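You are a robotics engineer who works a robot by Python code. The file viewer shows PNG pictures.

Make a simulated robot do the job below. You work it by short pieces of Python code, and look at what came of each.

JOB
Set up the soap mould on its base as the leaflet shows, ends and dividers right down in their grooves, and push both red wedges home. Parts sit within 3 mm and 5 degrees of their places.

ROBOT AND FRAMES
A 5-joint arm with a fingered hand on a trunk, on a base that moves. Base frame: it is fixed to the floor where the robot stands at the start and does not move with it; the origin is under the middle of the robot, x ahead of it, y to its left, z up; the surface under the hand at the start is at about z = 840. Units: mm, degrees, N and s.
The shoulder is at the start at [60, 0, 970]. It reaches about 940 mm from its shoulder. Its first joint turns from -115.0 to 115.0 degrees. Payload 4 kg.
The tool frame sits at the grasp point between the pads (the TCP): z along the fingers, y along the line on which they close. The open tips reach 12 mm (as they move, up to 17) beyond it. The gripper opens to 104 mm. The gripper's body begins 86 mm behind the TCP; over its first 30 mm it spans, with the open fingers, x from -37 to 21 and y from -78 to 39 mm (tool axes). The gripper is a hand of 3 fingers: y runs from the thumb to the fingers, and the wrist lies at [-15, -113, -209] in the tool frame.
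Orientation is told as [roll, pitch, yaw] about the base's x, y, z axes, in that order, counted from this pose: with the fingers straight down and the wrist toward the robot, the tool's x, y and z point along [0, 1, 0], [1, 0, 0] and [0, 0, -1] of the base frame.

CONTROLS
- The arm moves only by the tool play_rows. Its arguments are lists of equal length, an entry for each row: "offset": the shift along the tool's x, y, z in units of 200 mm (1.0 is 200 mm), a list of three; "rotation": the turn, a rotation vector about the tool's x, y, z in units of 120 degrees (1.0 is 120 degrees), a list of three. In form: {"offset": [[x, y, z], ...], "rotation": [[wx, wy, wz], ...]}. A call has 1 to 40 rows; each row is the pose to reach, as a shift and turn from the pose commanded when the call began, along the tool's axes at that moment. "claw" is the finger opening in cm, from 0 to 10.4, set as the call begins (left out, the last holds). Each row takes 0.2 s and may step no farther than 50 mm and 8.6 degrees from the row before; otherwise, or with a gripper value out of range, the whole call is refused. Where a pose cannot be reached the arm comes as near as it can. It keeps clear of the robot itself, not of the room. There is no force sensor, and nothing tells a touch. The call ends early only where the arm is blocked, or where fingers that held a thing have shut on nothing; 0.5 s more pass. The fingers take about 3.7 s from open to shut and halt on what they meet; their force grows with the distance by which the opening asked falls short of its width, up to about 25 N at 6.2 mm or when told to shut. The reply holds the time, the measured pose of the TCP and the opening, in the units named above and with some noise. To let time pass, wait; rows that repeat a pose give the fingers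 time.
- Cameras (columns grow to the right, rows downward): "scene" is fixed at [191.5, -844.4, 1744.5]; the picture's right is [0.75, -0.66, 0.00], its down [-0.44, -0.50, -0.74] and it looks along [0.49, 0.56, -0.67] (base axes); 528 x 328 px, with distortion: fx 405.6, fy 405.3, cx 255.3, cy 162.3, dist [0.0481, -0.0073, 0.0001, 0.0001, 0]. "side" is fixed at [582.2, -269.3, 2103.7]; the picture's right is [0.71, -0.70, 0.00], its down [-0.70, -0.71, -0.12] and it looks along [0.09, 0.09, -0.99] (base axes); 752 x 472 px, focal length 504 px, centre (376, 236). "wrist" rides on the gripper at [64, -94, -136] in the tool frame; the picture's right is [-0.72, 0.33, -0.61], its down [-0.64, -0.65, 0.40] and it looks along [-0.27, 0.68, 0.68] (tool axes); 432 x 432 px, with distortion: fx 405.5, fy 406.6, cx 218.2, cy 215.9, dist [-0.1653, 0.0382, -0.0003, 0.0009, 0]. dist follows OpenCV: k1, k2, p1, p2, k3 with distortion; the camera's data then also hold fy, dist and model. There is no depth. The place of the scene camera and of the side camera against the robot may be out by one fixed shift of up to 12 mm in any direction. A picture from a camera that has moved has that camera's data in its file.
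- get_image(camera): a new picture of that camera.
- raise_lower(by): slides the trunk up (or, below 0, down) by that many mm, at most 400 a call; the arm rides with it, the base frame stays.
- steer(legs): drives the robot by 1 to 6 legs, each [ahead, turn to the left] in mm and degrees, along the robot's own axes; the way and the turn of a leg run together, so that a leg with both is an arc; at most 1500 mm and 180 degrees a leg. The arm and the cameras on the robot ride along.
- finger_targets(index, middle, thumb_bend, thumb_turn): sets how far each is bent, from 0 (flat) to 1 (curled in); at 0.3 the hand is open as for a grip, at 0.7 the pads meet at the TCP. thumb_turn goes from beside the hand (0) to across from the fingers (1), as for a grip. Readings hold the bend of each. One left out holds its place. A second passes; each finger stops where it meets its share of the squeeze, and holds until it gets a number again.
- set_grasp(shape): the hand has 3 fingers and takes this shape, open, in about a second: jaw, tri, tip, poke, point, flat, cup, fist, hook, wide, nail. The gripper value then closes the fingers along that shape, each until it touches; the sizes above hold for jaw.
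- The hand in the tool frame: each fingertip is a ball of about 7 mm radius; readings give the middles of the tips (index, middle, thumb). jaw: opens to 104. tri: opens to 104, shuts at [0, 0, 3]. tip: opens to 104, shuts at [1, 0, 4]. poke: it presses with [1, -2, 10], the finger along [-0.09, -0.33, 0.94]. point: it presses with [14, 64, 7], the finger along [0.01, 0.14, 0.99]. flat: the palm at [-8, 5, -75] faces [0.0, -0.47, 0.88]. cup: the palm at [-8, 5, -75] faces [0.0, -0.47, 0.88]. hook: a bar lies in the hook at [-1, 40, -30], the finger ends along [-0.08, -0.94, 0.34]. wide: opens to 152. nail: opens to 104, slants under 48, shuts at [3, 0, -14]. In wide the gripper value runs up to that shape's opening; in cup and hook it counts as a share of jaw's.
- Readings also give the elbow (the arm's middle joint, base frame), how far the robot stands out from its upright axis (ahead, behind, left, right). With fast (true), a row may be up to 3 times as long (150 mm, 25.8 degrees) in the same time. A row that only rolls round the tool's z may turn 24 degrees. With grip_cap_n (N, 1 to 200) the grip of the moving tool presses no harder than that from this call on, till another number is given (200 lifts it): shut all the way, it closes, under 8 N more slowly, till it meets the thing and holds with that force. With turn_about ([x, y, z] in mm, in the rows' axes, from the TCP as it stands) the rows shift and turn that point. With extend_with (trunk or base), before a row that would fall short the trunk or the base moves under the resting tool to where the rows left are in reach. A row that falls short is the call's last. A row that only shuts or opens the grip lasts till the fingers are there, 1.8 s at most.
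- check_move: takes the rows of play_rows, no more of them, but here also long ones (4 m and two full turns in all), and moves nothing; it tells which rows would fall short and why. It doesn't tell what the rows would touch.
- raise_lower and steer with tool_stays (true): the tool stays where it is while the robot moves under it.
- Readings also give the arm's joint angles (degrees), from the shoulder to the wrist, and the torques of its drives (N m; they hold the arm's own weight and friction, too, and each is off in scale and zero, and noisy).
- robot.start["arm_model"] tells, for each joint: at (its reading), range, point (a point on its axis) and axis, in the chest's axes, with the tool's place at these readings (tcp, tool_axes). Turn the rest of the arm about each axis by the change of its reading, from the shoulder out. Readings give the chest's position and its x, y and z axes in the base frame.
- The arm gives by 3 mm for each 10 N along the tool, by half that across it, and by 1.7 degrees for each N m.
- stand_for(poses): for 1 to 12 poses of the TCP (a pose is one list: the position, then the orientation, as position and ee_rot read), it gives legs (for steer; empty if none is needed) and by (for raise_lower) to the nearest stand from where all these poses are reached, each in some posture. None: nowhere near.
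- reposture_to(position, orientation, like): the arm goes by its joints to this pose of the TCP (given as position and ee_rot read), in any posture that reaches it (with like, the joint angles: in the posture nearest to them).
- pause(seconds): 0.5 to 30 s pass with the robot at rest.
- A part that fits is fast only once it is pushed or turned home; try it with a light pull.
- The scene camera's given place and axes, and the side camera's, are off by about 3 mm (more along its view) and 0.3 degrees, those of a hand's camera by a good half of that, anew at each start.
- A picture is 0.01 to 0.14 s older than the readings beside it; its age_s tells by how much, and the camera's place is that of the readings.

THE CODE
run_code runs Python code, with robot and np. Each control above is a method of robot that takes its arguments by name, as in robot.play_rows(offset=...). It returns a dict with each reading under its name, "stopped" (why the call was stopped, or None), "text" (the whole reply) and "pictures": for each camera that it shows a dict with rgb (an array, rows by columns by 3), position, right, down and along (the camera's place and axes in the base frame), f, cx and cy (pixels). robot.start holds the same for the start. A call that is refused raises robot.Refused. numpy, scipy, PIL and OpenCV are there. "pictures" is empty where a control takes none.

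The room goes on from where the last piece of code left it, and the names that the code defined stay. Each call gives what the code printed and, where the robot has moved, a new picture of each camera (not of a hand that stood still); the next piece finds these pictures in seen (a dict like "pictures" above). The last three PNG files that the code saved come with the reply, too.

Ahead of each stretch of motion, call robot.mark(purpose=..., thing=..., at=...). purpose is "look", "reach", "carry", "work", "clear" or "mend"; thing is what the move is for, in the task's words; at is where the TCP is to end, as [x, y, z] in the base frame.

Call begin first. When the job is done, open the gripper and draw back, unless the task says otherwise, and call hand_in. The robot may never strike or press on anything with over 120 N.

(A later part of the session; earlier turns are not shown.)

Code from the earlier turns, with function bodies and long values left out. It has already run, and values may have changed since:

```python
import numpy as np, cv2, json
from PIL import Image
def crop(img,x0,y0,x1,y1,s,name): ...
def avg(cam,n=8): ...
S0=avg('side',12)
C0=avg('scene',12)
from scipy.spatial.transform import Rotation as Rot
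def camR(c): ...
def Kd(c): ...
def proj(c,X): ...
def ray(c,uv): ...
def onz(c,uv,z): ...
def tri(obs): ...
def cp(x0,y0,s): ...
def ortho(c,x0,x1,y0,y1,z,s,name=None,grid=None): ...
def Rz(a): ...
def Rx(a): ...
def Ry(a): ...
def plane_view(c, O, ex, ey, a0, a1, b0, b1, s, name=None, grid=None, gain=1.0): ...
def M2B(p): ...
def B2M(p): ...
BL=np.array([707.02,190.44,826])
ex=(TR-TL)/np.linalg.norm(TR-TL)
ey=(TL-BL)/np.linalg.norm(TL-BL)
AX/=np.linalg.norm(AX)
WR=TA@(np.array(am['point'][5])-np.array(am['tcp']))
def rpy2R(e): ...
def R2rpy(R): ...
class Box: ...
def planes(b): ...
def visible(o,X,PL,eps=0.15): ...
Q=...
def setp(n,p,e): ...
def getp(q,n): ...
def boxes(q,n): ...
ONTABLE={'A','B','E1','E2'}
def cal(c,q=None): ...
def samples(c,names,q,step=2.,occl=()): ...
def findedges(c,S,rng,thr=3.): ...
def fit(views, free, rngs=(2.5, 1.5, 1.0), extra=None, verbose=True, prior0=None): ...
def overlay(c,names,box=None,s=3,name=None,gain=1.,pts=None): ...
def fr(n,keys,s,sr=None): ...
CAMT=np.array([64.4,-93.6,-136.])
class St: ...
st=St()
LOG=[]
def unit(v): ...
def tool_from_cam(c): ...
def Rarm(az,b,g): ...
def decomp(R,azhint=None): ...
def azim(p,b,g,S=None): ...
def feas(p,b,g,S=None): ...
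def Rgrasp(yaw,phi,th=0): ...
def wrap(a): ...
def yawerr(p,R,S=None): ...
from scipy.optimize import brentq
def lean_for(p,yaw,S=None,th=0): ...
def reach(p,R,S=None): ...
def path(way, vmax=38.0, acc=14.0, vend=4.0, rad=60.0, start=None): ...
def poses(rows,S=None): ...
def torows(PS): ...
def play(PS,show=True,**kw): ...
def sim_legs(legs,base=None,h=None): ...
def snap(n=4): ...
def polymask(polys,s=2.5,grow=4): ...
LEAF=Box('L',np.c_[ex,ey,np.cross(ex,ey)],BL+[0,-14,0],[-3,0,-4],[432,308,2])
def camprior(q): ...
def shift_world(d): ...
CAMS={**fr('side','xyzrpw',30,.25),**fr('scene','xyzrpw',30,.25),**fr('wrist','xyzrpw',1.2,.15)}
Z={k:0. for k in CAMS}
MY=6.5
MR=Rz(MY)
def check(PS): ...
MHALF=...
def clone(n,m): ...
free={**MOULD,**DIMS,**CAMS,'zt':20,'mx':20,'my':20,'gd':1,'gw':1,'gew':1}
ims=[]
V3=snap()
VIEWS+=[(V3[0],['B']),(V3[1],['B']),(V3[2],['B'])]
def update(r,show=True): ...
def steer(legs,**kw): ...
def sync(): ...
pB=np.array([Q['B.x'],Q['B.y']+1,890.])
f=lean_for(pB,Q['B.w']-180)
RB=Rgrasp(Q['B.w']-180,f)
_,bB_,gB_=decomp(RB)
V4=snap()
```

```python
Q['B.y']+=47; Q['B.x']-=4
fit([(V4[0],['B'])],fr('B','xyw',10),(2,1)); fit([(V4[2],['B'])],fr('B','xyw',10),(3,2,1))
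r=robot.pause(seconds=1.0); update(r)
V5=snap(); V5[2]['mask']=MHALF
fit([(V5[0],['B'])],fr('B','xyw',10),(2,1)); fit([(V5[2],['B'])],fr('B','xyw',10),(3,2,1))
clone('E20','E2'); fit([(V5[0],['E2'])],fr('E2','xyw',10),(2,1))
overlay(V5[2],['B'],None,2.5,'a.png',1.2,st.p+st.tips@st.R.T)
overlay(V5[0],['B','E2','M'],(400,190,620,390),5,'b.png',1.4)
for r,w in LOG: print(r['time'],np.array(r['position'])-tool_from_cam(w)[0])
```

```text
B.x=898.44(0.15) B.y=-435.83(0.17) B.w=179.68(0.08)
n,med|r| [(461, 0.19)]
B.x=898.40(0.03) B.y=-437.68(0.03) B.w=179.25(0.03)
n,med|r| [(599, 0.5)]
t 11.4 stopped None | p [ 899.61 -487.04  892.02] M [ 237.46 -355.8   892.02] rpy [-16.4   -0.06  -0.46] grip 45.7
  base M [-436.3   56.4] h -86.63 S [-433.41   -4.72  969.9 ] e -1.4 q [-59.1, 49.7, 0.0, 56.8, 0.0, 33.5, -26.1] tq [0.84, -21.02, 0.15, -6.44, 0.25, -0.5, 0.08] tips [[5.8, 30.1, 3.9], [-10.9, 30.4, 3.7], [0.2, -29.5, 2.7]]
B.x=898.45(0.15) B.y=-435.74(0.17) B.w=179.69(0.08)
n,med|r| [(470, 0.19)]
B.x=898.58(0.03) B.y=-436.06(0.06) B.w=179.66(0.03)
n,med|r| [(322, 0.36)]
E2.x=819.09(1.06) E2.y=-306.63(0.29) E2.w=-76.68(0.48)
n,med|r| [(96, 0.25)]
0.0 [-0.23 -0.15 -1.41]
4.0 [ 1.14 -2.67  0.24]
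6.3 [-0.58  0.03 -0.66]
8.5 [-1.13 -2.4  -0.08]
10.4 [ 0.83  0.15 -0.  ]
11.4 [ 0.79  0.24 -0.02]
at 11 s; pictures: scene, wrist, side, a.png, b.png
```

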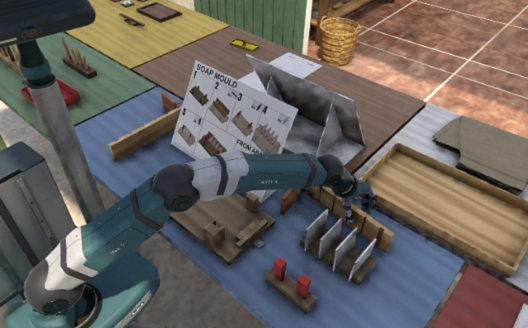

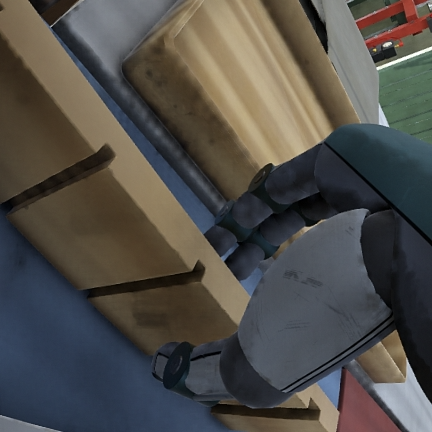

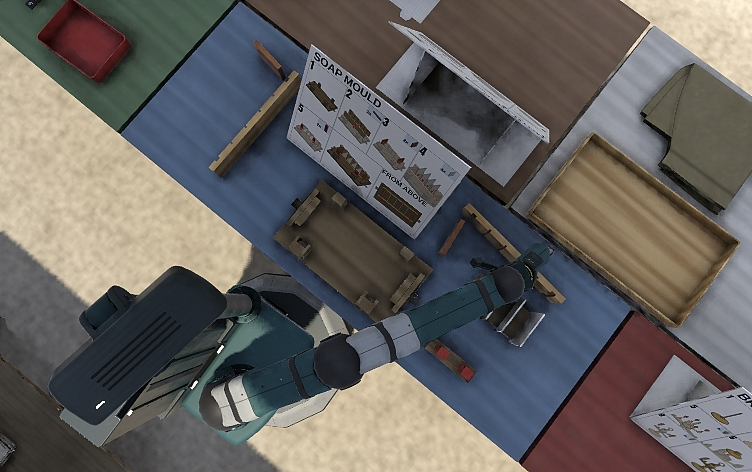

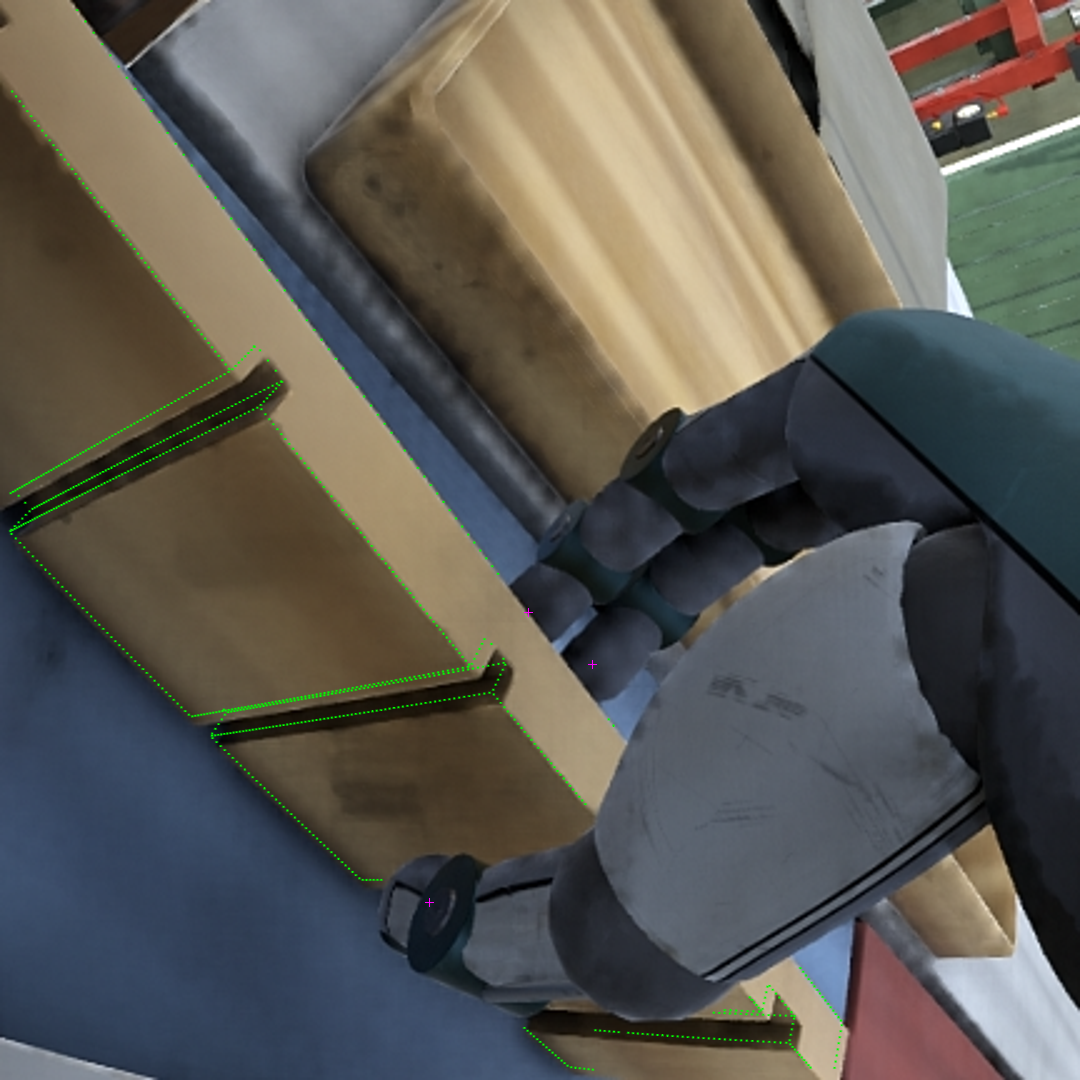

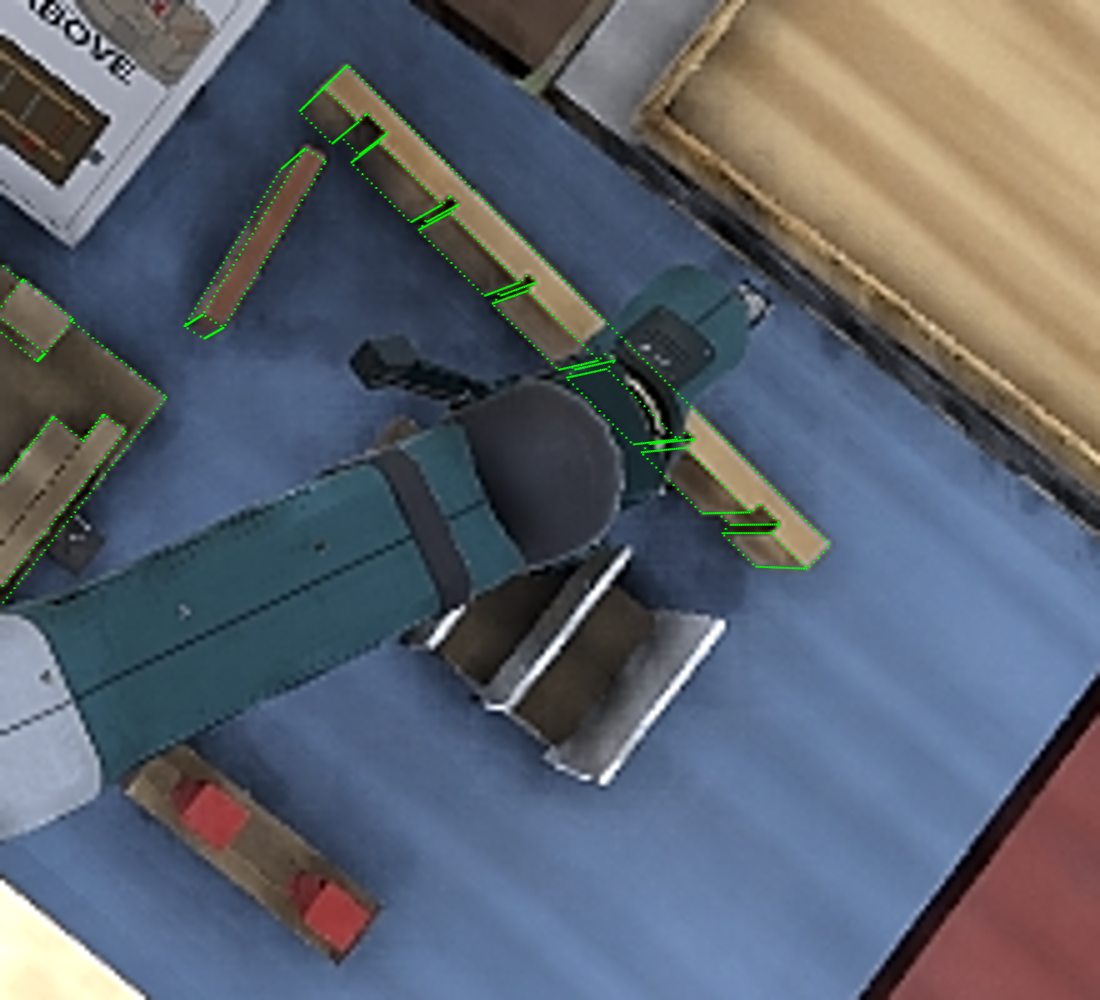

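```python
VID=[0]
def tag(c):
    if 'id' not in c:
        VID[0]+=1; c['id']='v%d'%VID[0]; setp(c['id'],[0,0,0],[0,0,0])
    return c
def cal(c,q=None):
    q=q or Q; t,R=getp(q,c['cam']); Rc=camR(c); d=dict(c); d['position']=np.array(c['position'])+Rc.T@t
    if 'id' in c: d['position']=d['position']+np.array([q[c['id']+'.'+k] for k in 'xyz'])
    d['right'],d['down'],d['along']=R.T@Rc; return d
def armboxes(r,p,R):
    # rough occluders for the fixed cameras: links of the arm and the hand
    def seg(a,b,w):
        a=np.array(a,float);b=np.array(b,float); x=unit(b-a); y=unit(np.cross([0.01,0,1],x)); return Box('arm',np.c_[x,y,np.cross(x,y)],a,[-w*.8,-w,-w],[np.linalg.norm(b-a)+w*.8,w,w])
    T=lambda v:p+R@np.array(v,float); tips=np.array(r['fingertips'])
    ch=np.array(r['chest position']); S=ch+60*np.array(r['chest axes'][0])
    return [seg(S,r['elbow'],55),seg(r['elbow'],T(WR),50),seg(T(WR),T([-12,-55,-130]),42),seg(T([-12,-55,-130]),T([-6,15,-80]),32),seg(T([-4,25,-70]),T([-4,tips[0,1]+18,-35]),24),
            seg(T([-3,tips[0,1]+15,-30]),T(tips[:2].mean(0)),18),seg(T([5,-45,-80]),T([0,tips[2,1]-14,-25]),17),seg(T([0,tips[2,1]-14,-25]),T(tips[2]),12),seg(T([20,-80,-150]),T([68,-103,-146]),18)]
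def snap(n=3):
    out=[]
    for cam in('side','scene','wrist'):
        c=avg(cam,n); c['cam']=cam; c['tool']=(st.p.copy(),st.R.copy()); c['tips']=st.tips.copy()
        if cam=='wrist': c['position']=st.p+st.R@CAMT; tag(c)
        else: c['occl']=[LEAF]+armboxes(st.r,st.p,st.R)
        out.append(c)
    return out
LEAF=Box('L',np.c_[ex,ey,np.cross(ex,ey)],BL+[5,-14,10],[-3,0,-4],[430,308,2])
for c in(S0,C0): c['occl']=[LEAF]
for V,li in((V3,3),(V5,5)):
    for c in V[:2]: c['occl']=[LEAF]+armboxes(LOG[li][0],*c['tool'])
clone('B','B2'); clone('B','B1'); setp('B1',[902,-485.6,0],[0,0,179.64])
VIEWS=VIEWS[:5]+[(V3[0],['B1']),(V3[1],['B1']),(V3[2],['B1']),(V5[0],['B2']),(V5[1],['B2']),(V5[2],['B2'])]
class ZZ(dict):
    def get(s,k,d=None): return 0. if k.split('.')[0] in('side','scene','wrist') or k[0]=='v' else dict.get(s,k,d)
Z=ZZ()
def vfree(views,s=.9):
    f={}
    for c,_ in views:
        if c['cam']=='wrist': tag(c); f.update(fr(c['id'],'xyz',s))
    return f
free={k:v for k,v in free.items() if not k.startswith('B.')}; free.update(fr('B1','xyw',10)); free.update(fr('B2','xyw',10)); free.update(vfree(VIEWS))
Q[V5[2]['id']+'.y']=1.5;Q[V3[2]['id']+'.y']=-1
fit(VIEWS,free,(2,1.5,1),camprior,prior0=Z)
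overlay(V5[2],['B2'],None,2.5,'a.png',1.2)
```

```text
zt=838.43(1.05) mx=623.21(0.62) my=-160.88(0.60) myaw=6.50(0.06) bh=16.74(0.53) bu=95.24(0.18) bv=180.15(0.30) ph=55.12(0.62) pu0=68.64(0.39) pu1=89.84(0.42) pv=104.30(0.19) pw=15.00(0.28) sh=13.49(0.60) iu0=-30.99(0.48) iu1=51.19(0.64) iv=142.54(0.27) ov0=161.14(0.41) ov1=174.24(0.28) ou0=-47.65(0.64) ou1=67.75(0.76) ku0=-90.14(0.40) ku1=-50.69(0.26) kum=-63.84(0.34) kw0=13.03(0.36) kw1=20.00(0.26) SL=160.24(0.22) ST=7.93(0.02) SH=69.50(0.21) gp=52.04(0.08) ge=130.24(0.18) EW=47.39(0.42) ET=5.81(0.13) EH=69.37(0.49) side.x=2.40(2.07) side.y=1.08(1.80) side.z=-0.21(0.89) side.r=-0.08(0.09) side.p=0.40(0.10) side.w=-0.07(0.05) scene.x=3.39(1.55) scene.y=0.75(1.49) scene.z=-4.81(1.16) scene.r=0.35(0.08) scene.p=0.33(0.07) scene.w=-0.14(0.05) wrist.x=-0.82(0.83) wrist.y=-0.22(0.71) wrist.z=3.47(0.81) wrist.r=0.33(0.06) wrist.p=-0.12(0.06) wrist.w=0.19(0.05) gd=6.10(0.06) gw=2.75(0.02) gew=6.82(0.07) A0.x=678.25(0.63) A0.y=238.95(0.75) A0.w=96.27(0.10) B0.x=906.56(0.88) B0.y=-534.68(0.73) B0.w=179.38(0.07) E10.x=816.95(0.72) E10.y=341.02(1.01) E10.w=-2.16(0.32) E20.x=821.01(0.91) E20.y=-305.44(0.66) E20.w=-75.89(0.30) B1.x=902.42(0.85) B1.y=-485.33(0.72) B1.w=179.64(0.07) B2.x=898.78(0.83) B2.y=-435.29(0.69) B2.w=179.68(0.07) v1.x=-0.08(0.74) v1.y=0.09(0.76) v1.z=-0.05(0.80) v2.x=1.22(0.68) v2.y=-0.24(0.64) v2.z=0.91(0.80) v3.x=-1.19(0.53) v3.y=0.63(0.48) v3.z=-0.20(0.57) v4.x=-0.08(0.52) v4.y=-0.70(0.49) v4.z=0.10(0.50) v5.x=1.04(0.51) v5.y=1.19(0.48) v5.z=-1.18(0.51)
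n,med|r| [(1668, 0.12), (1321, 0.15), (54, 0.07), (63, 0.14), (281, 0.1), (318, 0.15), (202, 0.4), (463, 0.12), (342, 0.18), (194, 0.2), (608, 0.16)]
at 11 s; pictures: a.png
```

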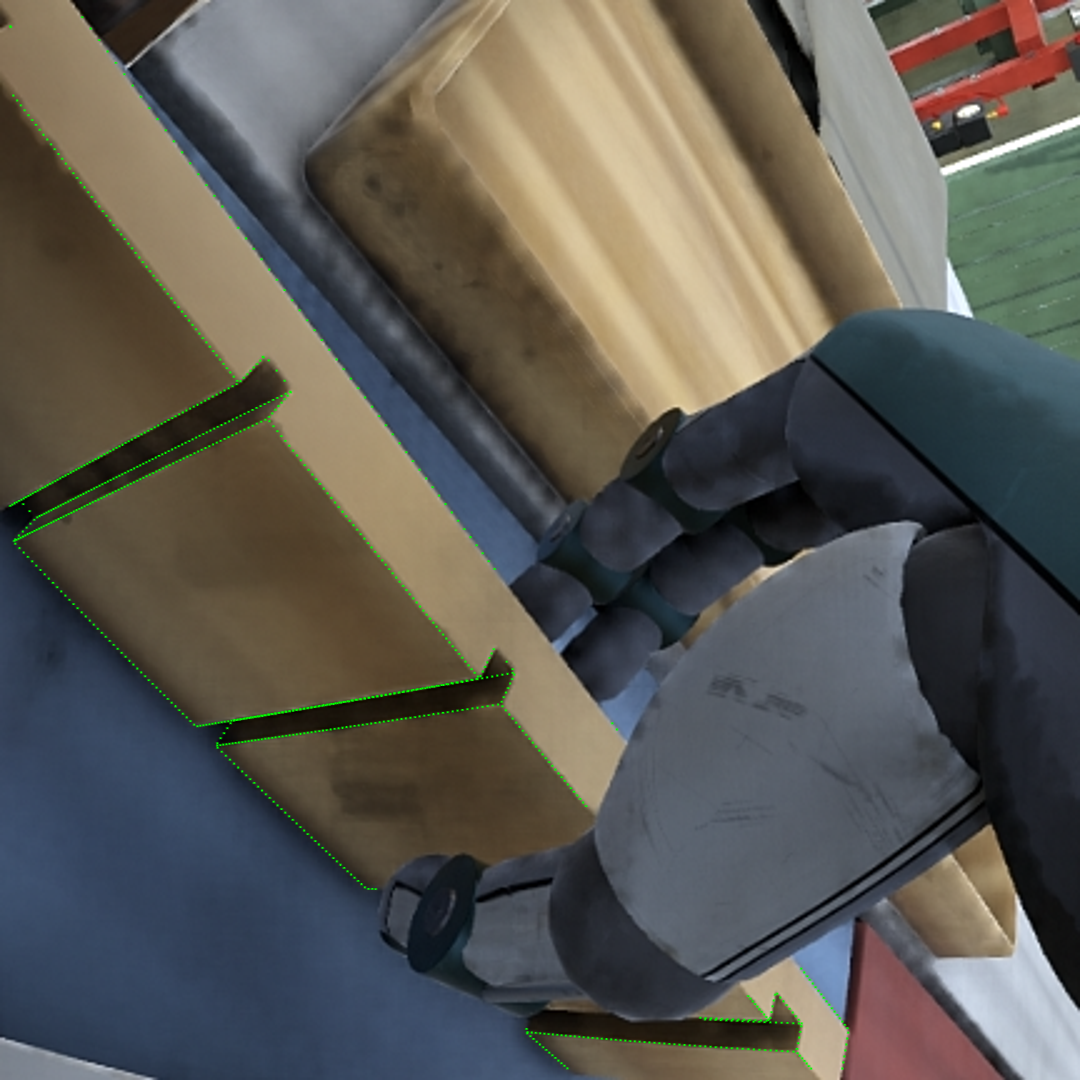

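```python
CAMS.update({'wrist.x':1.6,'wrist.y':1.6,'wrist.z':3.,'wrist.r':.2,'wrist.p':.2,'wrist.w':.2}); free.update(CAMS)
st.var=0.15
def update(r,show=True,pred=None):
    st.r=r; w=robot.get_image(camera='wrist')['pictures']['wrist']
    st.pr=np.array(r['position'],float); st.pc,st.R=tool_from_cam(w); z=(st.pr+st.pc)/2; st.z=z
    if pred is None: st.p=z
    else:
        st.var+=0.12; K=st.var/(st.var+0.45); st.p=pred+K*(z-pred); st.var*=1-K
        if np.linalg.norm(z-pred)>3: st.p=z; st.var=.45
    x,y,h=r['robot x, y, heading']; ch=np.array(r['chest position']); ca_=np.array(r['chest axes']); st.h=np.degrees(np.arctan2(ca_[0,1],ca_[0,0]))
    st.base=(np.array([x,y])+ch[:2])/2; S=np.r_[st.base+60*ca_[0,:2],ch[2]]
    a=st.R@AX; n=unit([-a[1],a[0],0]); Wp=st.p+st.R@WR; e=n@(Wp-S); st.S=S+n*e*.7; st.tips=np.array(r['fingertips'])
    LOG.append((r,w))
    if show:
        print('t',r['time'],'stopped',r['stopped'],'| p',st.p,'M',B2M(st.p),'rpy',R2rpy(st.R),'grip',r['grip_width'])
        print('  base M',B2M(np.r_[st.base,0])[:2],'h %.2f'%(st.h-MY),'S',B2M(st.S),'e %.1f'%e,'q',r['joint angles'],'tq',r['joint torques'],'tips',r['fingertips'])
        ex=[k for k in r if k not in robot.start and not k.startswith('joints allow')]
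        if ex: print('  ',{k:r[k] for k in ex})
def play(PS,show=True,contact=False,**kw):
    r=robot.play_rows(**torows(PS),**kw); goal=np.array(PS[-1][0],float); update(r,show,None if contact else goal)
    if show: print('  meas-cmd (M)',(st.z-goal)@MR,'rot',Rot.from_matrix(st.R@PS[-1][1].T).as_rotvec(degrees=True)@MR)
    st.cmd=(goal if contact else st.p.copy(),PS[-1][1])
    if r['stopped']: st.cmd=(st.z,st.R); print(r['text']); raise RuntimeError(r['stopped'])
    return r
def steer(legs,**kw):
    r=robot.steer(legs=[[float(a),float(b)] for a,b in legs],**kw); update(r); st.var=.45; sync()
    if r['stopped']: print(r['text']); raise RuntimeError(r['stopped'])
def grip(cm,n=1,**kw): return play([st.cmd]*n,claw=cm,contact=True,**kw)
st.cmd=(np.array([900.8,-485.8,890.3]),st.cmd[1]); st.p=st.cmd[0].copy(); st.S=M2B([-432.7,-3.4,969.9])
clone('B2','B')
pB=np.array([Q['B.x'],Q['B.y']+1,889.]); f=lean_for(pB,Q['B.w']-180); RB=Rgrasp(Q['B.w']-180,f); _,bB_,gB_=decomp(RB); print(f,bB_,gB_,reach(pB,RB))
robot.mark(purpose='reach',thing='side board',at=pB.tolist())
play(poses(path([(pB,bB_,gB_)],vmax=20)))
V6=snap(2); clone('B','Bt'); fit([(V6[0],['Bt'])],fr('Bt','xyw',10),(2,1))
if abs(Q['Bt.y']-Q['B.y'])<1.5 and np.abs(V6[0]['rgb'][200:222,455:478]-V5[0]['rgb'][200:222,455:478]).mean()<5:
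    grip(0.)
    V7=snap(); overlay(V7[2],['B'],None,2.5,'a.png',1.2,st.p+st.tips@st.R.T)
```

```text
-13.492151142880223 2.0504632375068823 -21.737259129425762 633.139116457296
t 12.7 stopped None | p [ 898.25 -434.61  888.74] M [ 242.04 -303.56  888.74] rpy [-13.57  -0.06  -0.24] grip 45.7
  base M [-436.32   56.41] h -86.63 S [-432.91   -3.76  969.9 ] e -0.4 q [-62.5, 46.1, 0.0, 63.4, 0.0, 31.4, -21.8] tq [0.61, -20.55, 0.11, -6.31, 0.27, -0.53, 0.11] tips [[5.8, 30.1, 3.9], [-10.9, 30.4, 3.7], [0.2, -29.5, 2.7]]
  meas-cmd (M) [-1.5  -0.69 -0.69] rot [-0.08 -0.06  0.08]
Bt.x=898.77(0.16) Bt.y=-435.03(0.17) Bt.w=179.65(0.08)
n,med|r| [(345, 0.14)]
t 15.2 stopped None | p [ 897.18 -435.31  888.38] M [ 240.9  -304.14  888.38] rpy [-13.53  -0.07  -0.3 ] grip 9.5
  base M [-436.37   56.41] h -86.63 S [-433.2    -4.28  969.9 ] e -1.2 q [-62.5, 46.1, 0.0, 63.4, 0.0, 31.4, -21.8] tq [1.05, -20.16, 0.2, -6.53, 0.26, -0.46, -0.01] tips [[9.3, 9.8, 4.9], [-10.9, 10.9, 2.6], [0.0, -15.6, 3.2]]
  meas-cmd (M) [-1.15 -0.57 -0.36] rot [-0.05 -0.06  0.02]
at 15 s; pictures: scene, wrist, side, a.png
```

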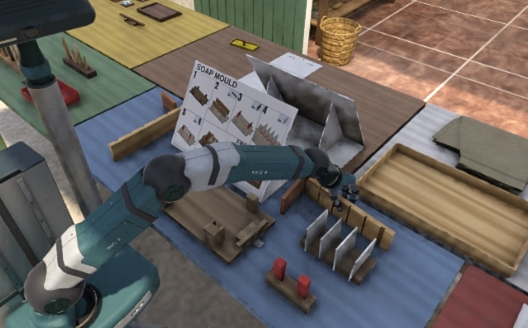

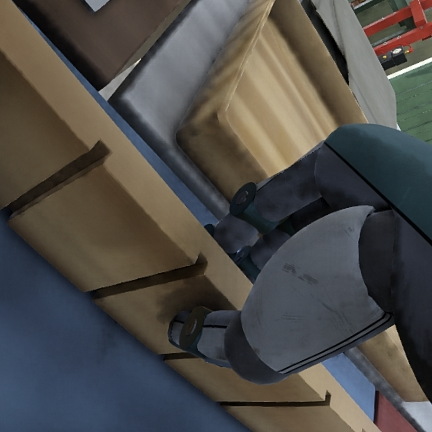

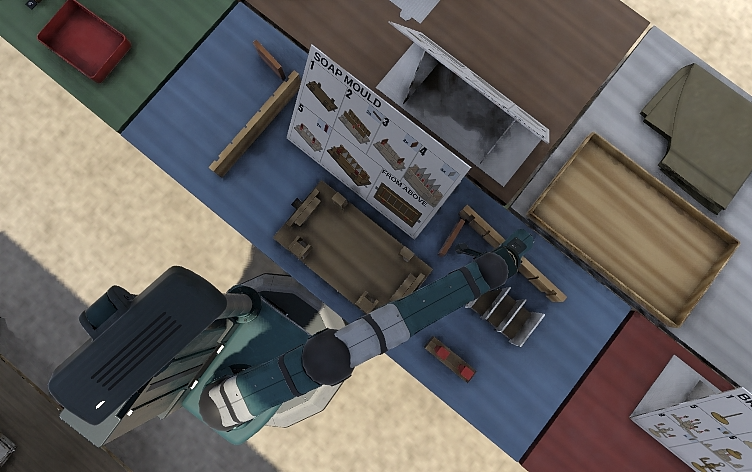

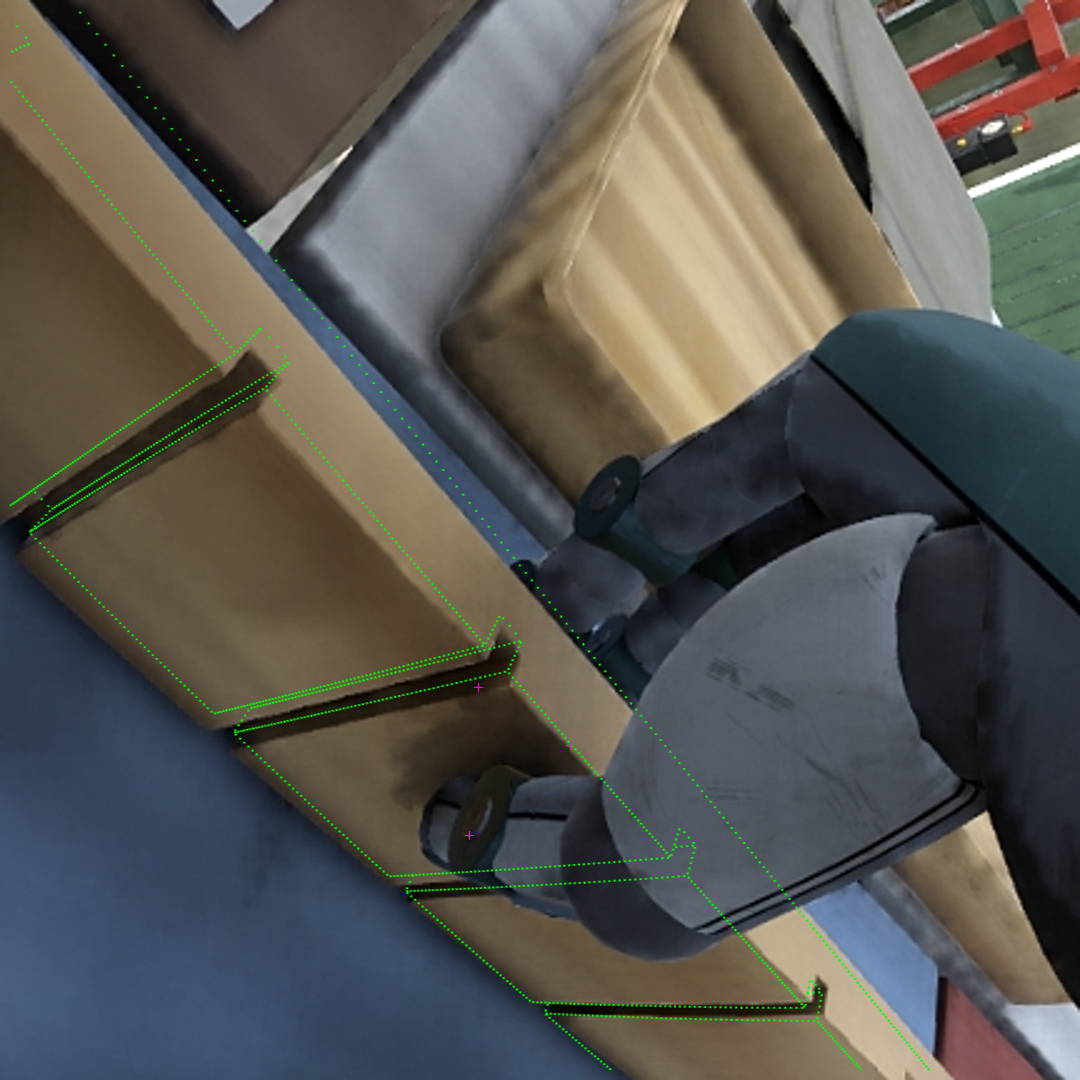

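```python
MSHUT=polymask([[(505,565),(570,530),(590,470),(640,450),(810,350),(870,305),(1080,350),(1080,1000),(990,820),(730,940),(680,965),(600,945),(500,905),(420,855),(415,810),(445,775),(500,762),(600,770),(630,710),(580,650)]])
V7[2]['mask']=MSHUT; ONTABLE.discard('B'); Q['B.z']=908.; Q['B.w']+=3; Q['B.x']-=3
fit([(V7[0],['B'])],fr('B','xyw',10),(2,1))
fit([(V7[2],['B'])],fr('B','xyzrpw',5,3),(5,3,2,1))
fit([(V7[0],['E2']),(V7[1],['E2'])],fr('E2','xyw',10),(2,1))
overlay(V7[2],['B'],None,2.5,'a.png',1.2)
overlay(V7[0],['B','E2','M'],(400,190,620,390),5,'b.png',1.4)
```

```text
B.x=897.99(0.16) B.y=-434.66(0.18) B.w=181.70(0.08)
n,med|r| [(350, 0.18)]
B.x=897.44(0.07) B.y=-435.75(0.03) B.z=908.46(0.08) B.r=0.02(0.04) B.p=-1.14(0.06) B.w=181.77(0.04)
n,med|r| [(692, 0.16)]
E2.x=820.58(0.60) E2.y=-305.84(0.26) E2.w=-76.45(0.39)
n,med|r| [(100, 0.21), (45, 0.11)]
at 15 s; pictures: a.png, b.png
```

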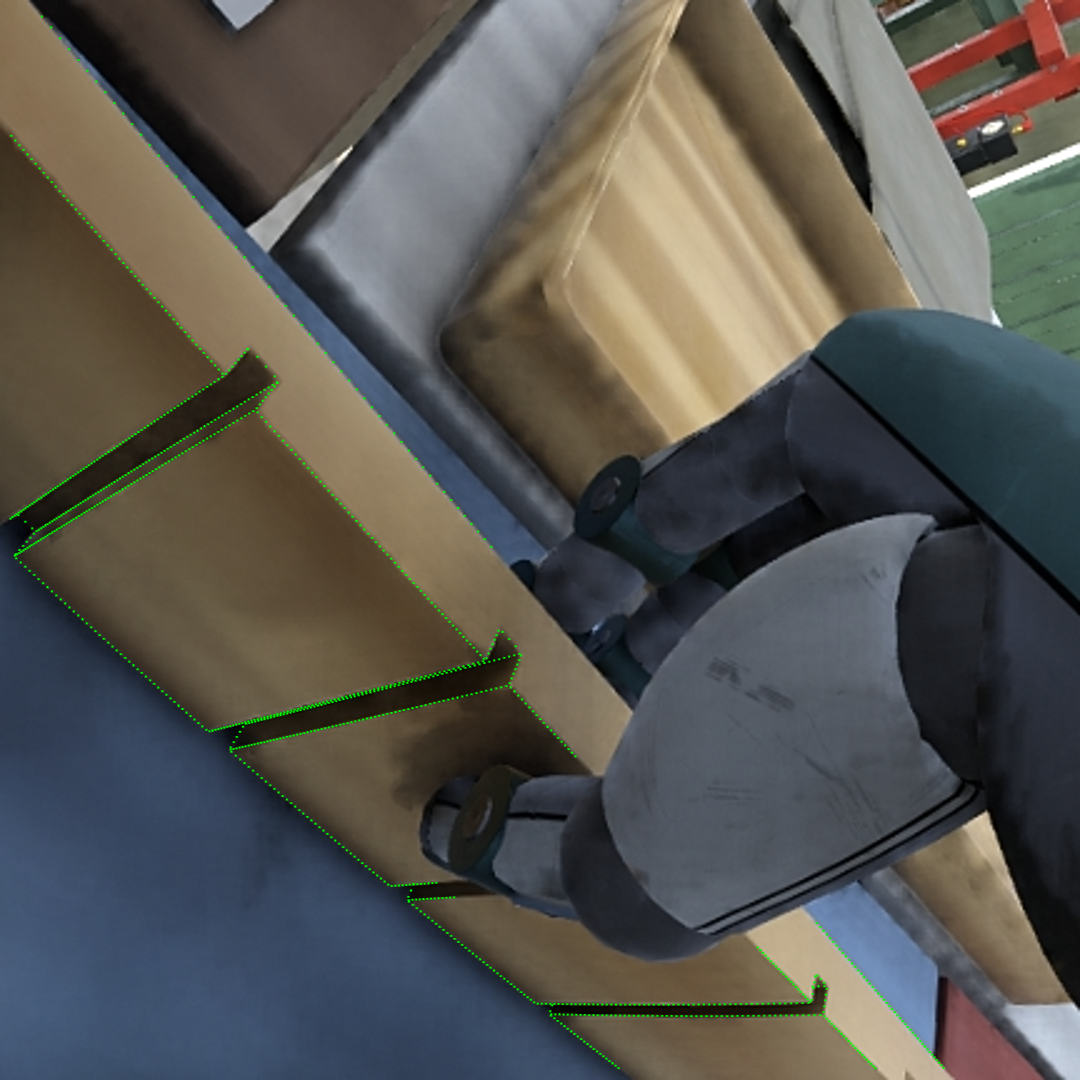

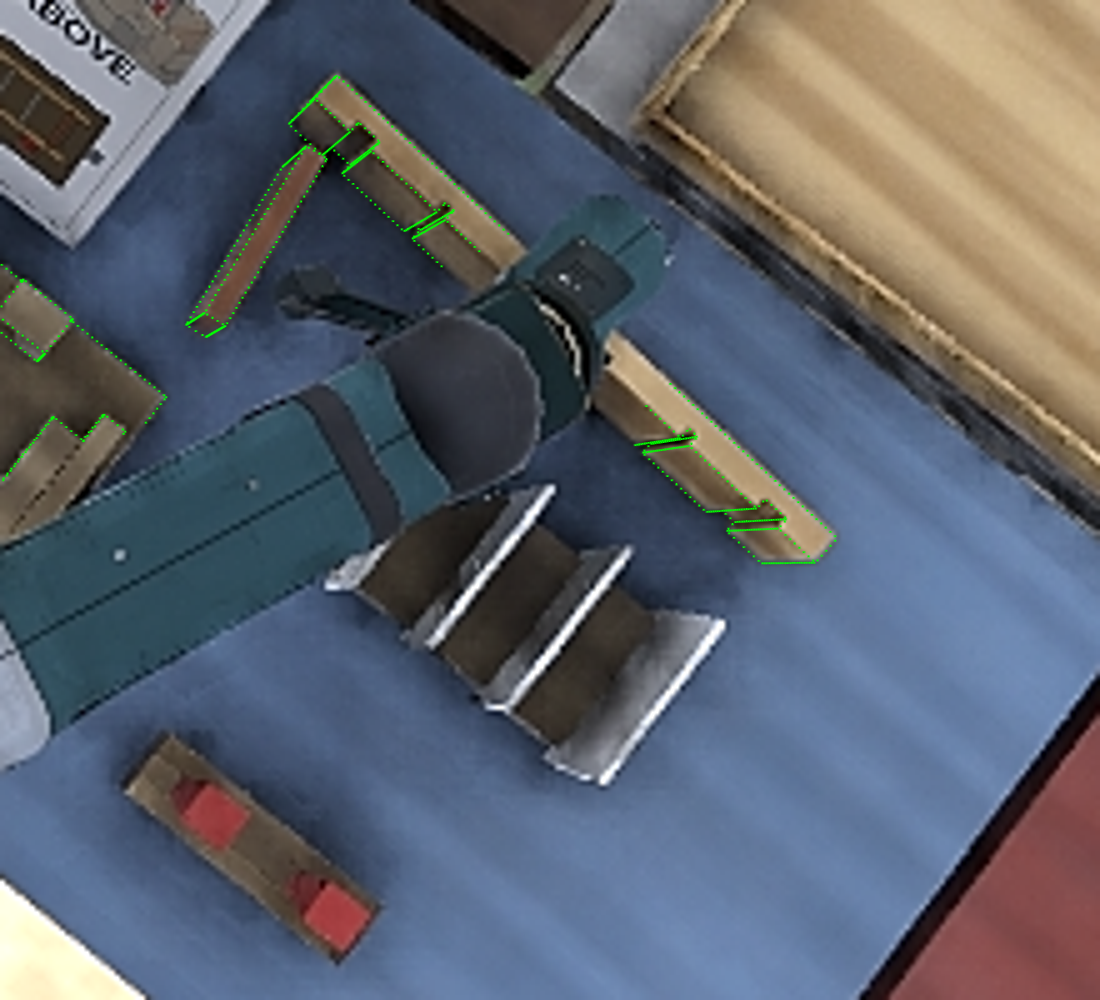

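```python
HELD={}
def hold(n):
    t,R=getp(Q,n); HELD[n]=(st.R.T@(t-st.p),st.R.T@R); print('in hand',HELD[n][0],'normal in tool',HELD[n][1][:,0].round(4).tolist(),'up',HELD[n][1][:,2].round(4).tolist())
def follow(n):
    t,R=HELD[n]; setp(n,st.p+st.R@t,Rot.from_matrix(st.R@R).as_euler('xyz',degrees=True))
def toolfor(n,t,R):
    ht,hR=HELD[n]; Rt=R@hR.T; return np.array(t)-Rt@ht,Rt
def showM(n):
    t,R=getp(Q,n); up=R[:,2]@MR; print(n,'M pos',B2M(t),'yaw %.2f'%wrap(Q[n+'.w']-MY),'top leans (u,v) deg',np.degrees(up[:2]))
hold('B')
robot.mark(purpose='carry',thing='side board',at=M2B([62,0,905]).tolist())
r=robot.raise_lower(by=120); update(r,pred=st.cmd[0]+[0,0,120]); sync()
follow('B'); V8=snap(); V8[2]['mask']=MSHUT
fit([(V8[2],['B'])],fr('B','xyzrpw',5,3),(5,3,2,1)); hold('B'); showM('B')
clone('B','Bt'); ONTABLE.discard('Bt'); fit([(V8[0],['Bt']),(V8[1],['Bt'])],fr('Bt','xyzrpw',5,3),(2,1))
overlay(V8[2],['B'],None,2.5,'a.png',1.2)
```

```text
in hand [ -5.13   0.29 -19.41] normal in tool [-0.04, -0.9991, -0.012] up [-0.233, 0.0211, -0.9722]
t 17.2 stopped None | p [ 898.14 -434.4  1008.17] M [ 241.96 -303.34 1008.17] rpy [-13.57  -0.04  -0.26] grip 9.6
  base M [-435.81   56.5 ] h -86.63 S [-432.31   -3.46 1088.8 ] e -0.1 q [-62.6, 46.1, 0.0, 63.3, 0.0, 31.4, -21.8] tq [0.87, -22.16, 0.06, -7.16, 0.25, -0.6, 0.06] tips [[4.0, 10.2, 3.8], [-10.5, 10.3, 2.9], [0.3, -14.7, 1.9]]
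B.x=898.85(0.07) B.y=-435.65(0.03) B.z=1028.40(0.07) B.r=0.23(0.04) B.p=-1.38(0.05) B.w=-179.08(0.03)
n,med|r| [(693, 0.15)]
in hand [ -5.96   0.73 -19.37] normal in tool [-0.0259, -0.9995, -0.0193] up [-0.2301, 0.0248, -0.9728]
B M pos [ 242.52 -304.66 1028.4 ] yaw 174.42 top leans (u,v) deg [1.4 0.1]
Bt.x=898.85(0.21) Bt.y=-434.54(0.16) Bt.z=1026.99(0.45) Bt.r=0.79(0.21) Bt.p=-1.14(0.24) Bt.w=-180.50(0.09)
n,med|r| [(343, 0.17), (317, 0.23)]
at 17 s; pictures: scene, wrist, side, a.png
```

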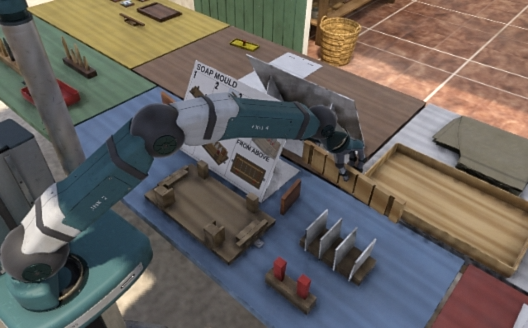

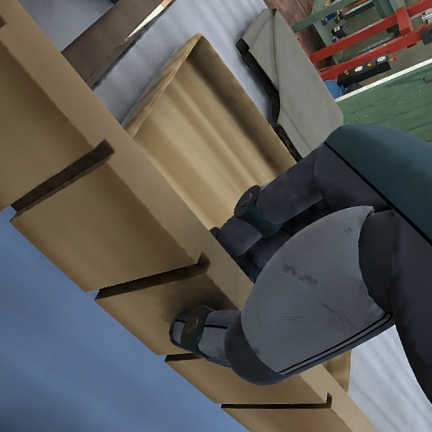

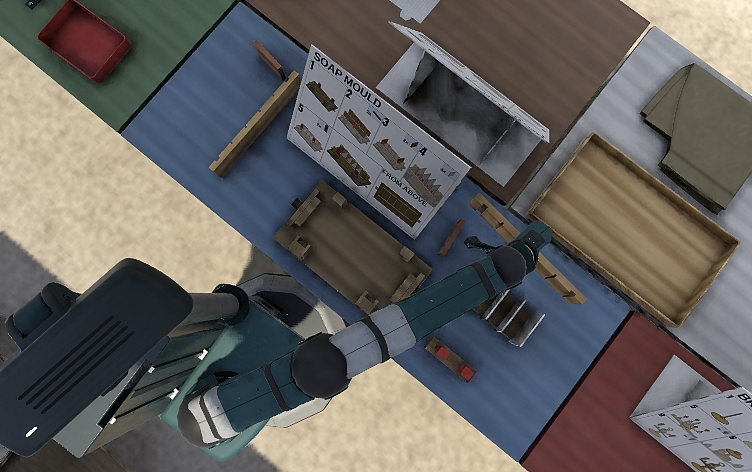

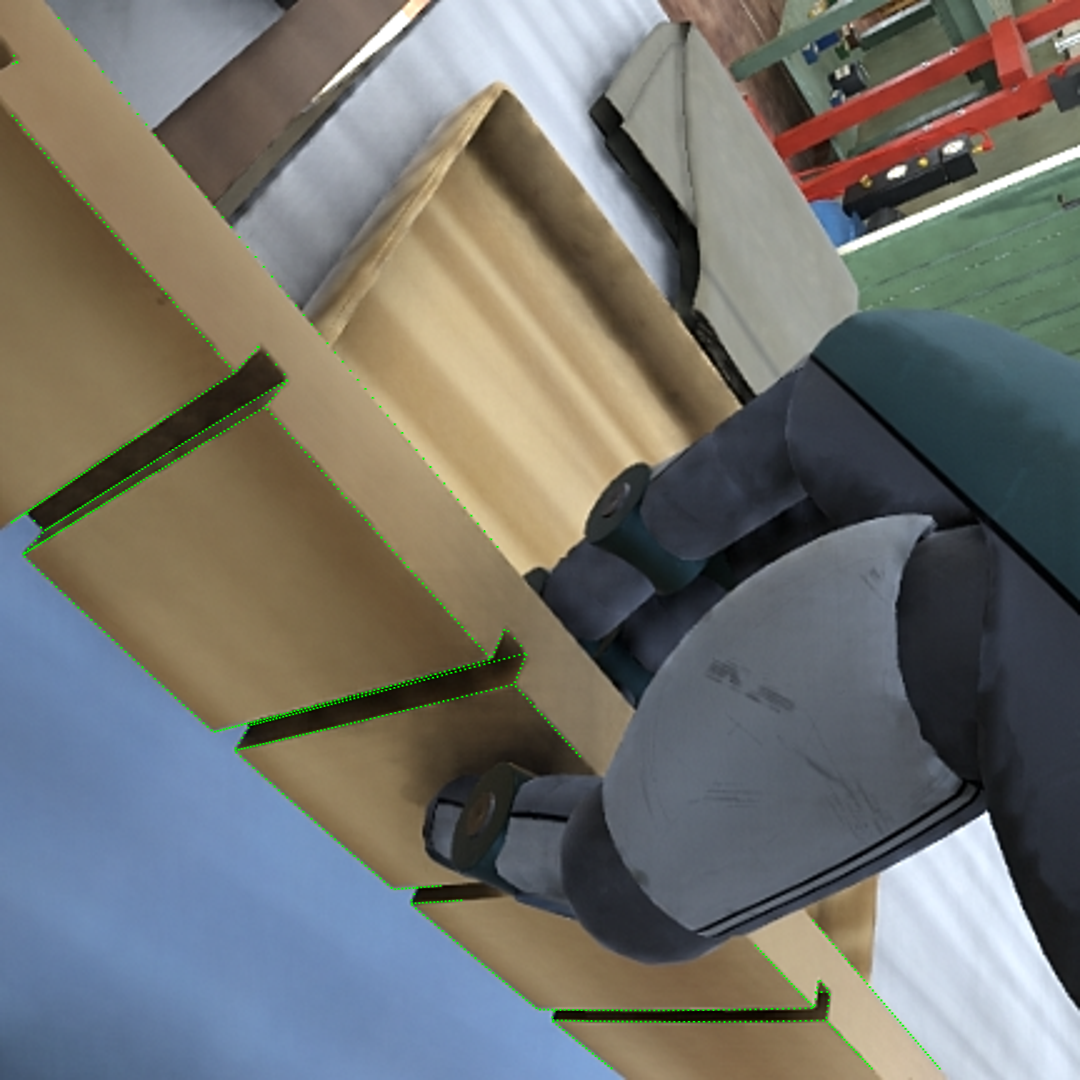

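```python
for i in range(2):
    V8=snap(1); V8[2]['mask']=MSHUT; print([c['age_s'] for c in V8])
    fit([(V8[2],['B'])],fr('B','xyzrpw',5,3),(3,2,1))
    clone('B','Bt'); fit([(V8[0],['Bt'])],fr('Bt','xyw',5,3),(2,1))
    clone('B','Bt'); fit([(V8[1],['Bt'])],fr('Bt','xyw',5,3),(2,1))
overlay(V8[0],['B','E2','M'],(420,170,620,330),6,'a.png',1.4)
overlay(V8[1],['B'],(270,120,420,230),7,'b.png',1.2)
```

```text
[0.1, 0.107, 0.132]
B.x=898.85(0.07) B.y=-435.65(0.03) B.z=1028.41(0.07) B.r=0.23(0.04) B.p=-1.38(0.05) B.w=-179.08(0.03)
n,med|r| [(691, 0.15)]
Bt.x=898.38(0.14) Bt.y=-434.38(0.16) Bt.w=-180.40(0.07)
n,med|r| [(347, 0.16)]
Bt.x=898.04(0.31) Bt.y=-435.39(0.22) Bt.w=-180.10(0.15)
n,med|r| [(325, 0.17)]
[0.1, 0.107, 0.132]
B.x=898.85(0.07) B.y=-435.65(0.03) B.z=1028.40(0.07) B.r=0.23(0.04) B.p=-1.39(0.05) B.w=-179.08(0.03)
n,med|r| [(692, 0.15)]
Bt.x=898.38(0.14) Bt.y=-434.38(0.16) Bt.w=-180.40(0.07)
n,med|r| [(347, 0.16)]
Bt.x=898.03(0.31) Bt.y=-435.40(0.22) Bt.w=-180.09(0.15)
n,med|r| [(326, 0.18)]
at 17 s; pictures: a.png, b.png
```

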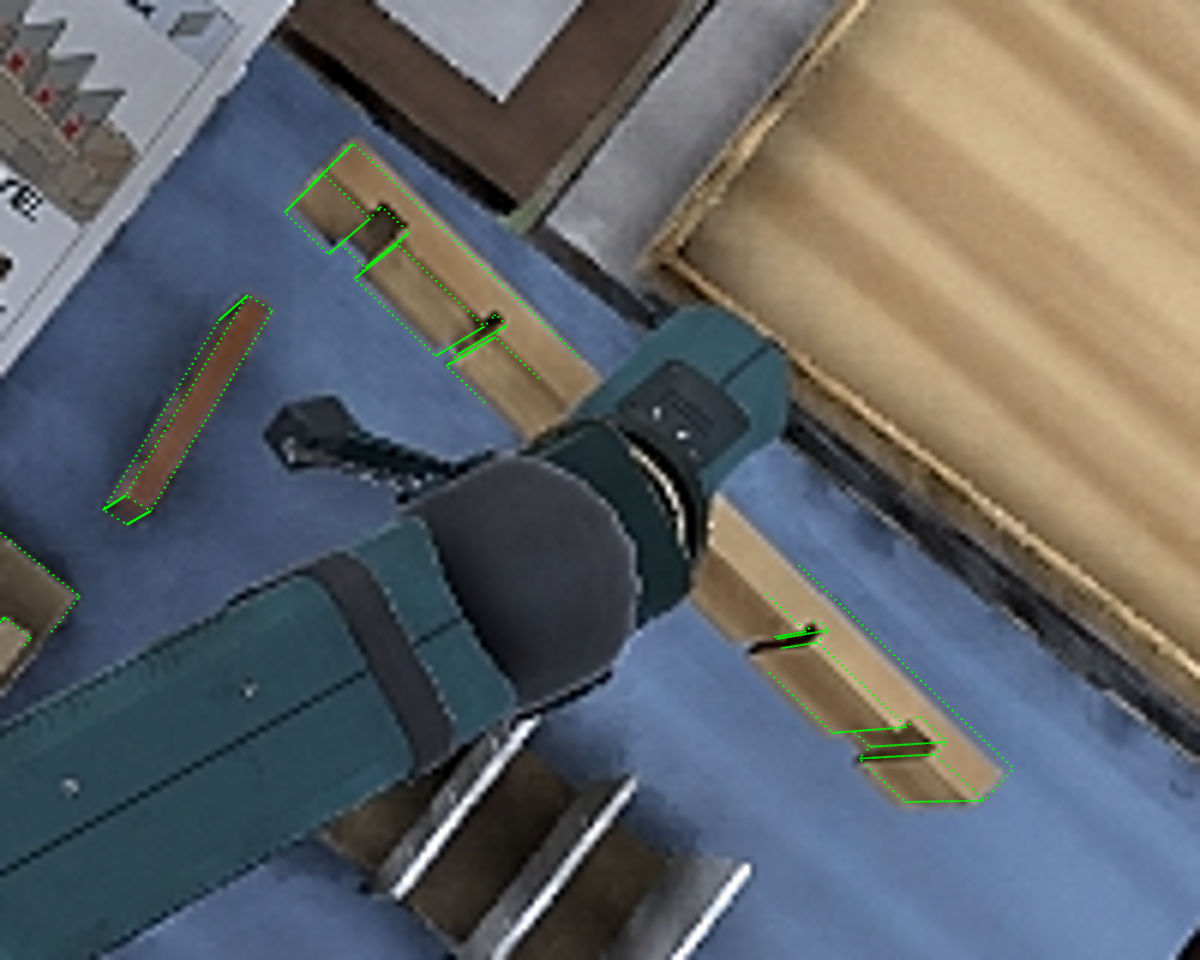

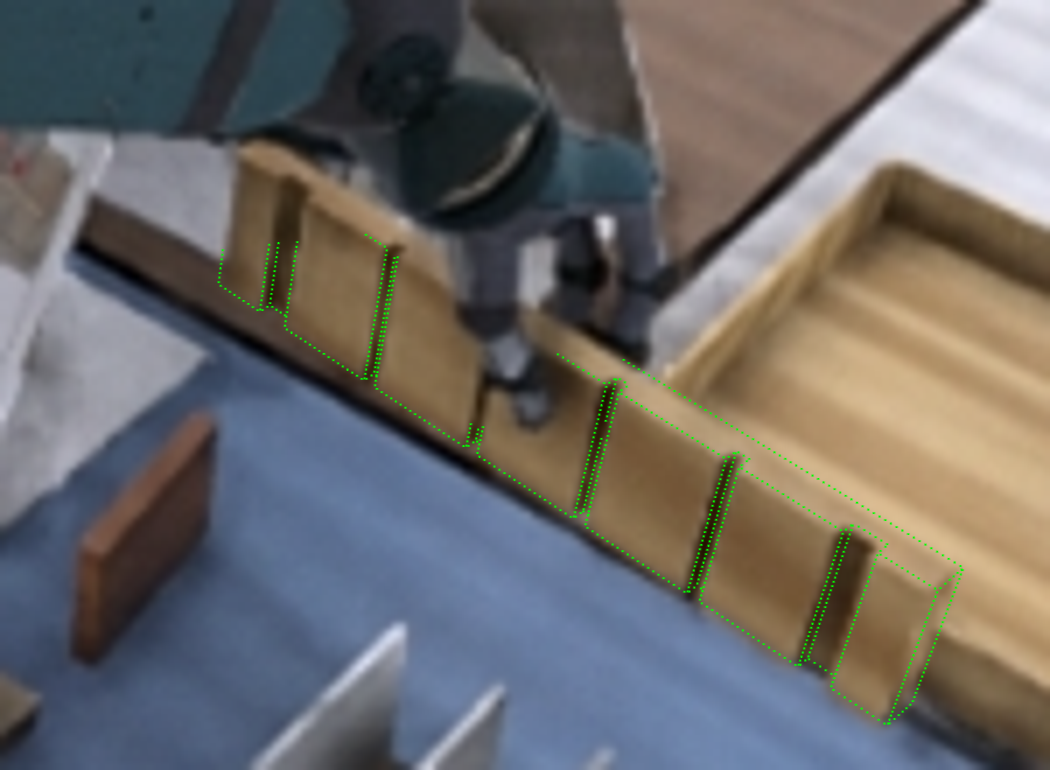

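```python
def Mt(u,v,z): return np.array([Q['mx'],Q['my'],0])+Rz(Q['myaw'])@np.array([u,v,z])
def ZB(): return Q['zt']+Q['bh']
pt,Rt=toolfor('B',Mt(60,0,ZB()+70),Rz(Q['myaw']+180.5)); azt,bt,gt=decomp(Rt)
d=brentq(lambda d:yawerr(pt,Rt,sim_legs([[d,0]])[2]),-600,600); S=sim_legs([[d,0]])[2]; print(d,B2M(S),azt,bt,gt)
pr=pt-(S-st.S); pr[2]=1003.; print(B2M(pr))
robot.mark(purpose='carry',thing='side board',at=pt.tolist())
play(poses(path([(pr,bt,gt)],vmax=30,acc=8)))
def inhand(n,mask=None,rngs=(5,3,2,1),others=True):
    follow(n); V=snap(2); V[2]['mask']=MSHUT if mask is None else mask; print([c['age_s'] for c in V])
    fit([(V[2],[n])],fr(n,'xyzrpw',5,3),rngs); hold(n); showM(n)
    if others:
        for c in V[:2]: clone(n,n+'t'); ONTABLE.discard(n+'t'); fit([(c,[n+'t'])],fr(n+'t','xyw',5,3),(2,1),verbose=False); showM(n+'t')
    return V
V9=inhand('B')
overlay(V9[2],['B','E2','M','D1','D2','D3','D4'],None,2.5,'a.png',1.2)
```

```text
-157.93009373625398 [-441.56  154.26 1088.8 ] -10.690729300212757 3.355014186674758 -20.81890102433881
[  68.8  -156.84 1003.  ]
t 20.0 stopped None | p [ 709.23 -308.85 1003.29] M [  68.47 -157.21 1003.29] rpy [-13.17  -1.5    5.65] grip 8.6
  base M [-435.95   56.56] h -86.63 S [-432.63   -4.   1088.8 ] e -1.0 q [-69.5, 12.2, 0.0, 119.1, 0.0, 8.3, -20.6] tq [0.59, -12.99, 0.09, -6.2, 0.28, -0.66, 0.1] tips [[7.7, 10.4, 4.4], [-10.7, 10.8, 3.1], [1.4, -14.3, 1.9]]
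  meas-cmd (M) [-0.81 -0.93  0.72] rot [ 0.13 -0.08 -0.15]
[0.113, 0.12, 0.112]
B.x=709.56(0.06) B.y=-309.94(0.03) B.z=1023.03(0.07) B.r=-0.95(0.03) B.p=-0.72(0.05) B.w=-175.22(0.03)
n,med|r| [(695, 0.17)]
in hand [ -5.59   0.74 -18.96] normal in tool [0.006, -0.9991, -0.0412] up [-0.2441, 0.0385, -0.969]
B M pos [  68.68 -158.33 1023.03] yaw 178.28 top leans (u,v) deg [ 0.69 -0.98]
Bt M pos [  68.78 -156.64 1023.03] yaw 178.33 top leans (u,v) deg [ 0.69 -0.97]
Bt M pos [  67.89 -158.13 1023.03] yaw 178.20 top leans (u,v) deg [ 0.69 -0.98]
at 20 s; pictures: scene, wrist, side, a.png
```

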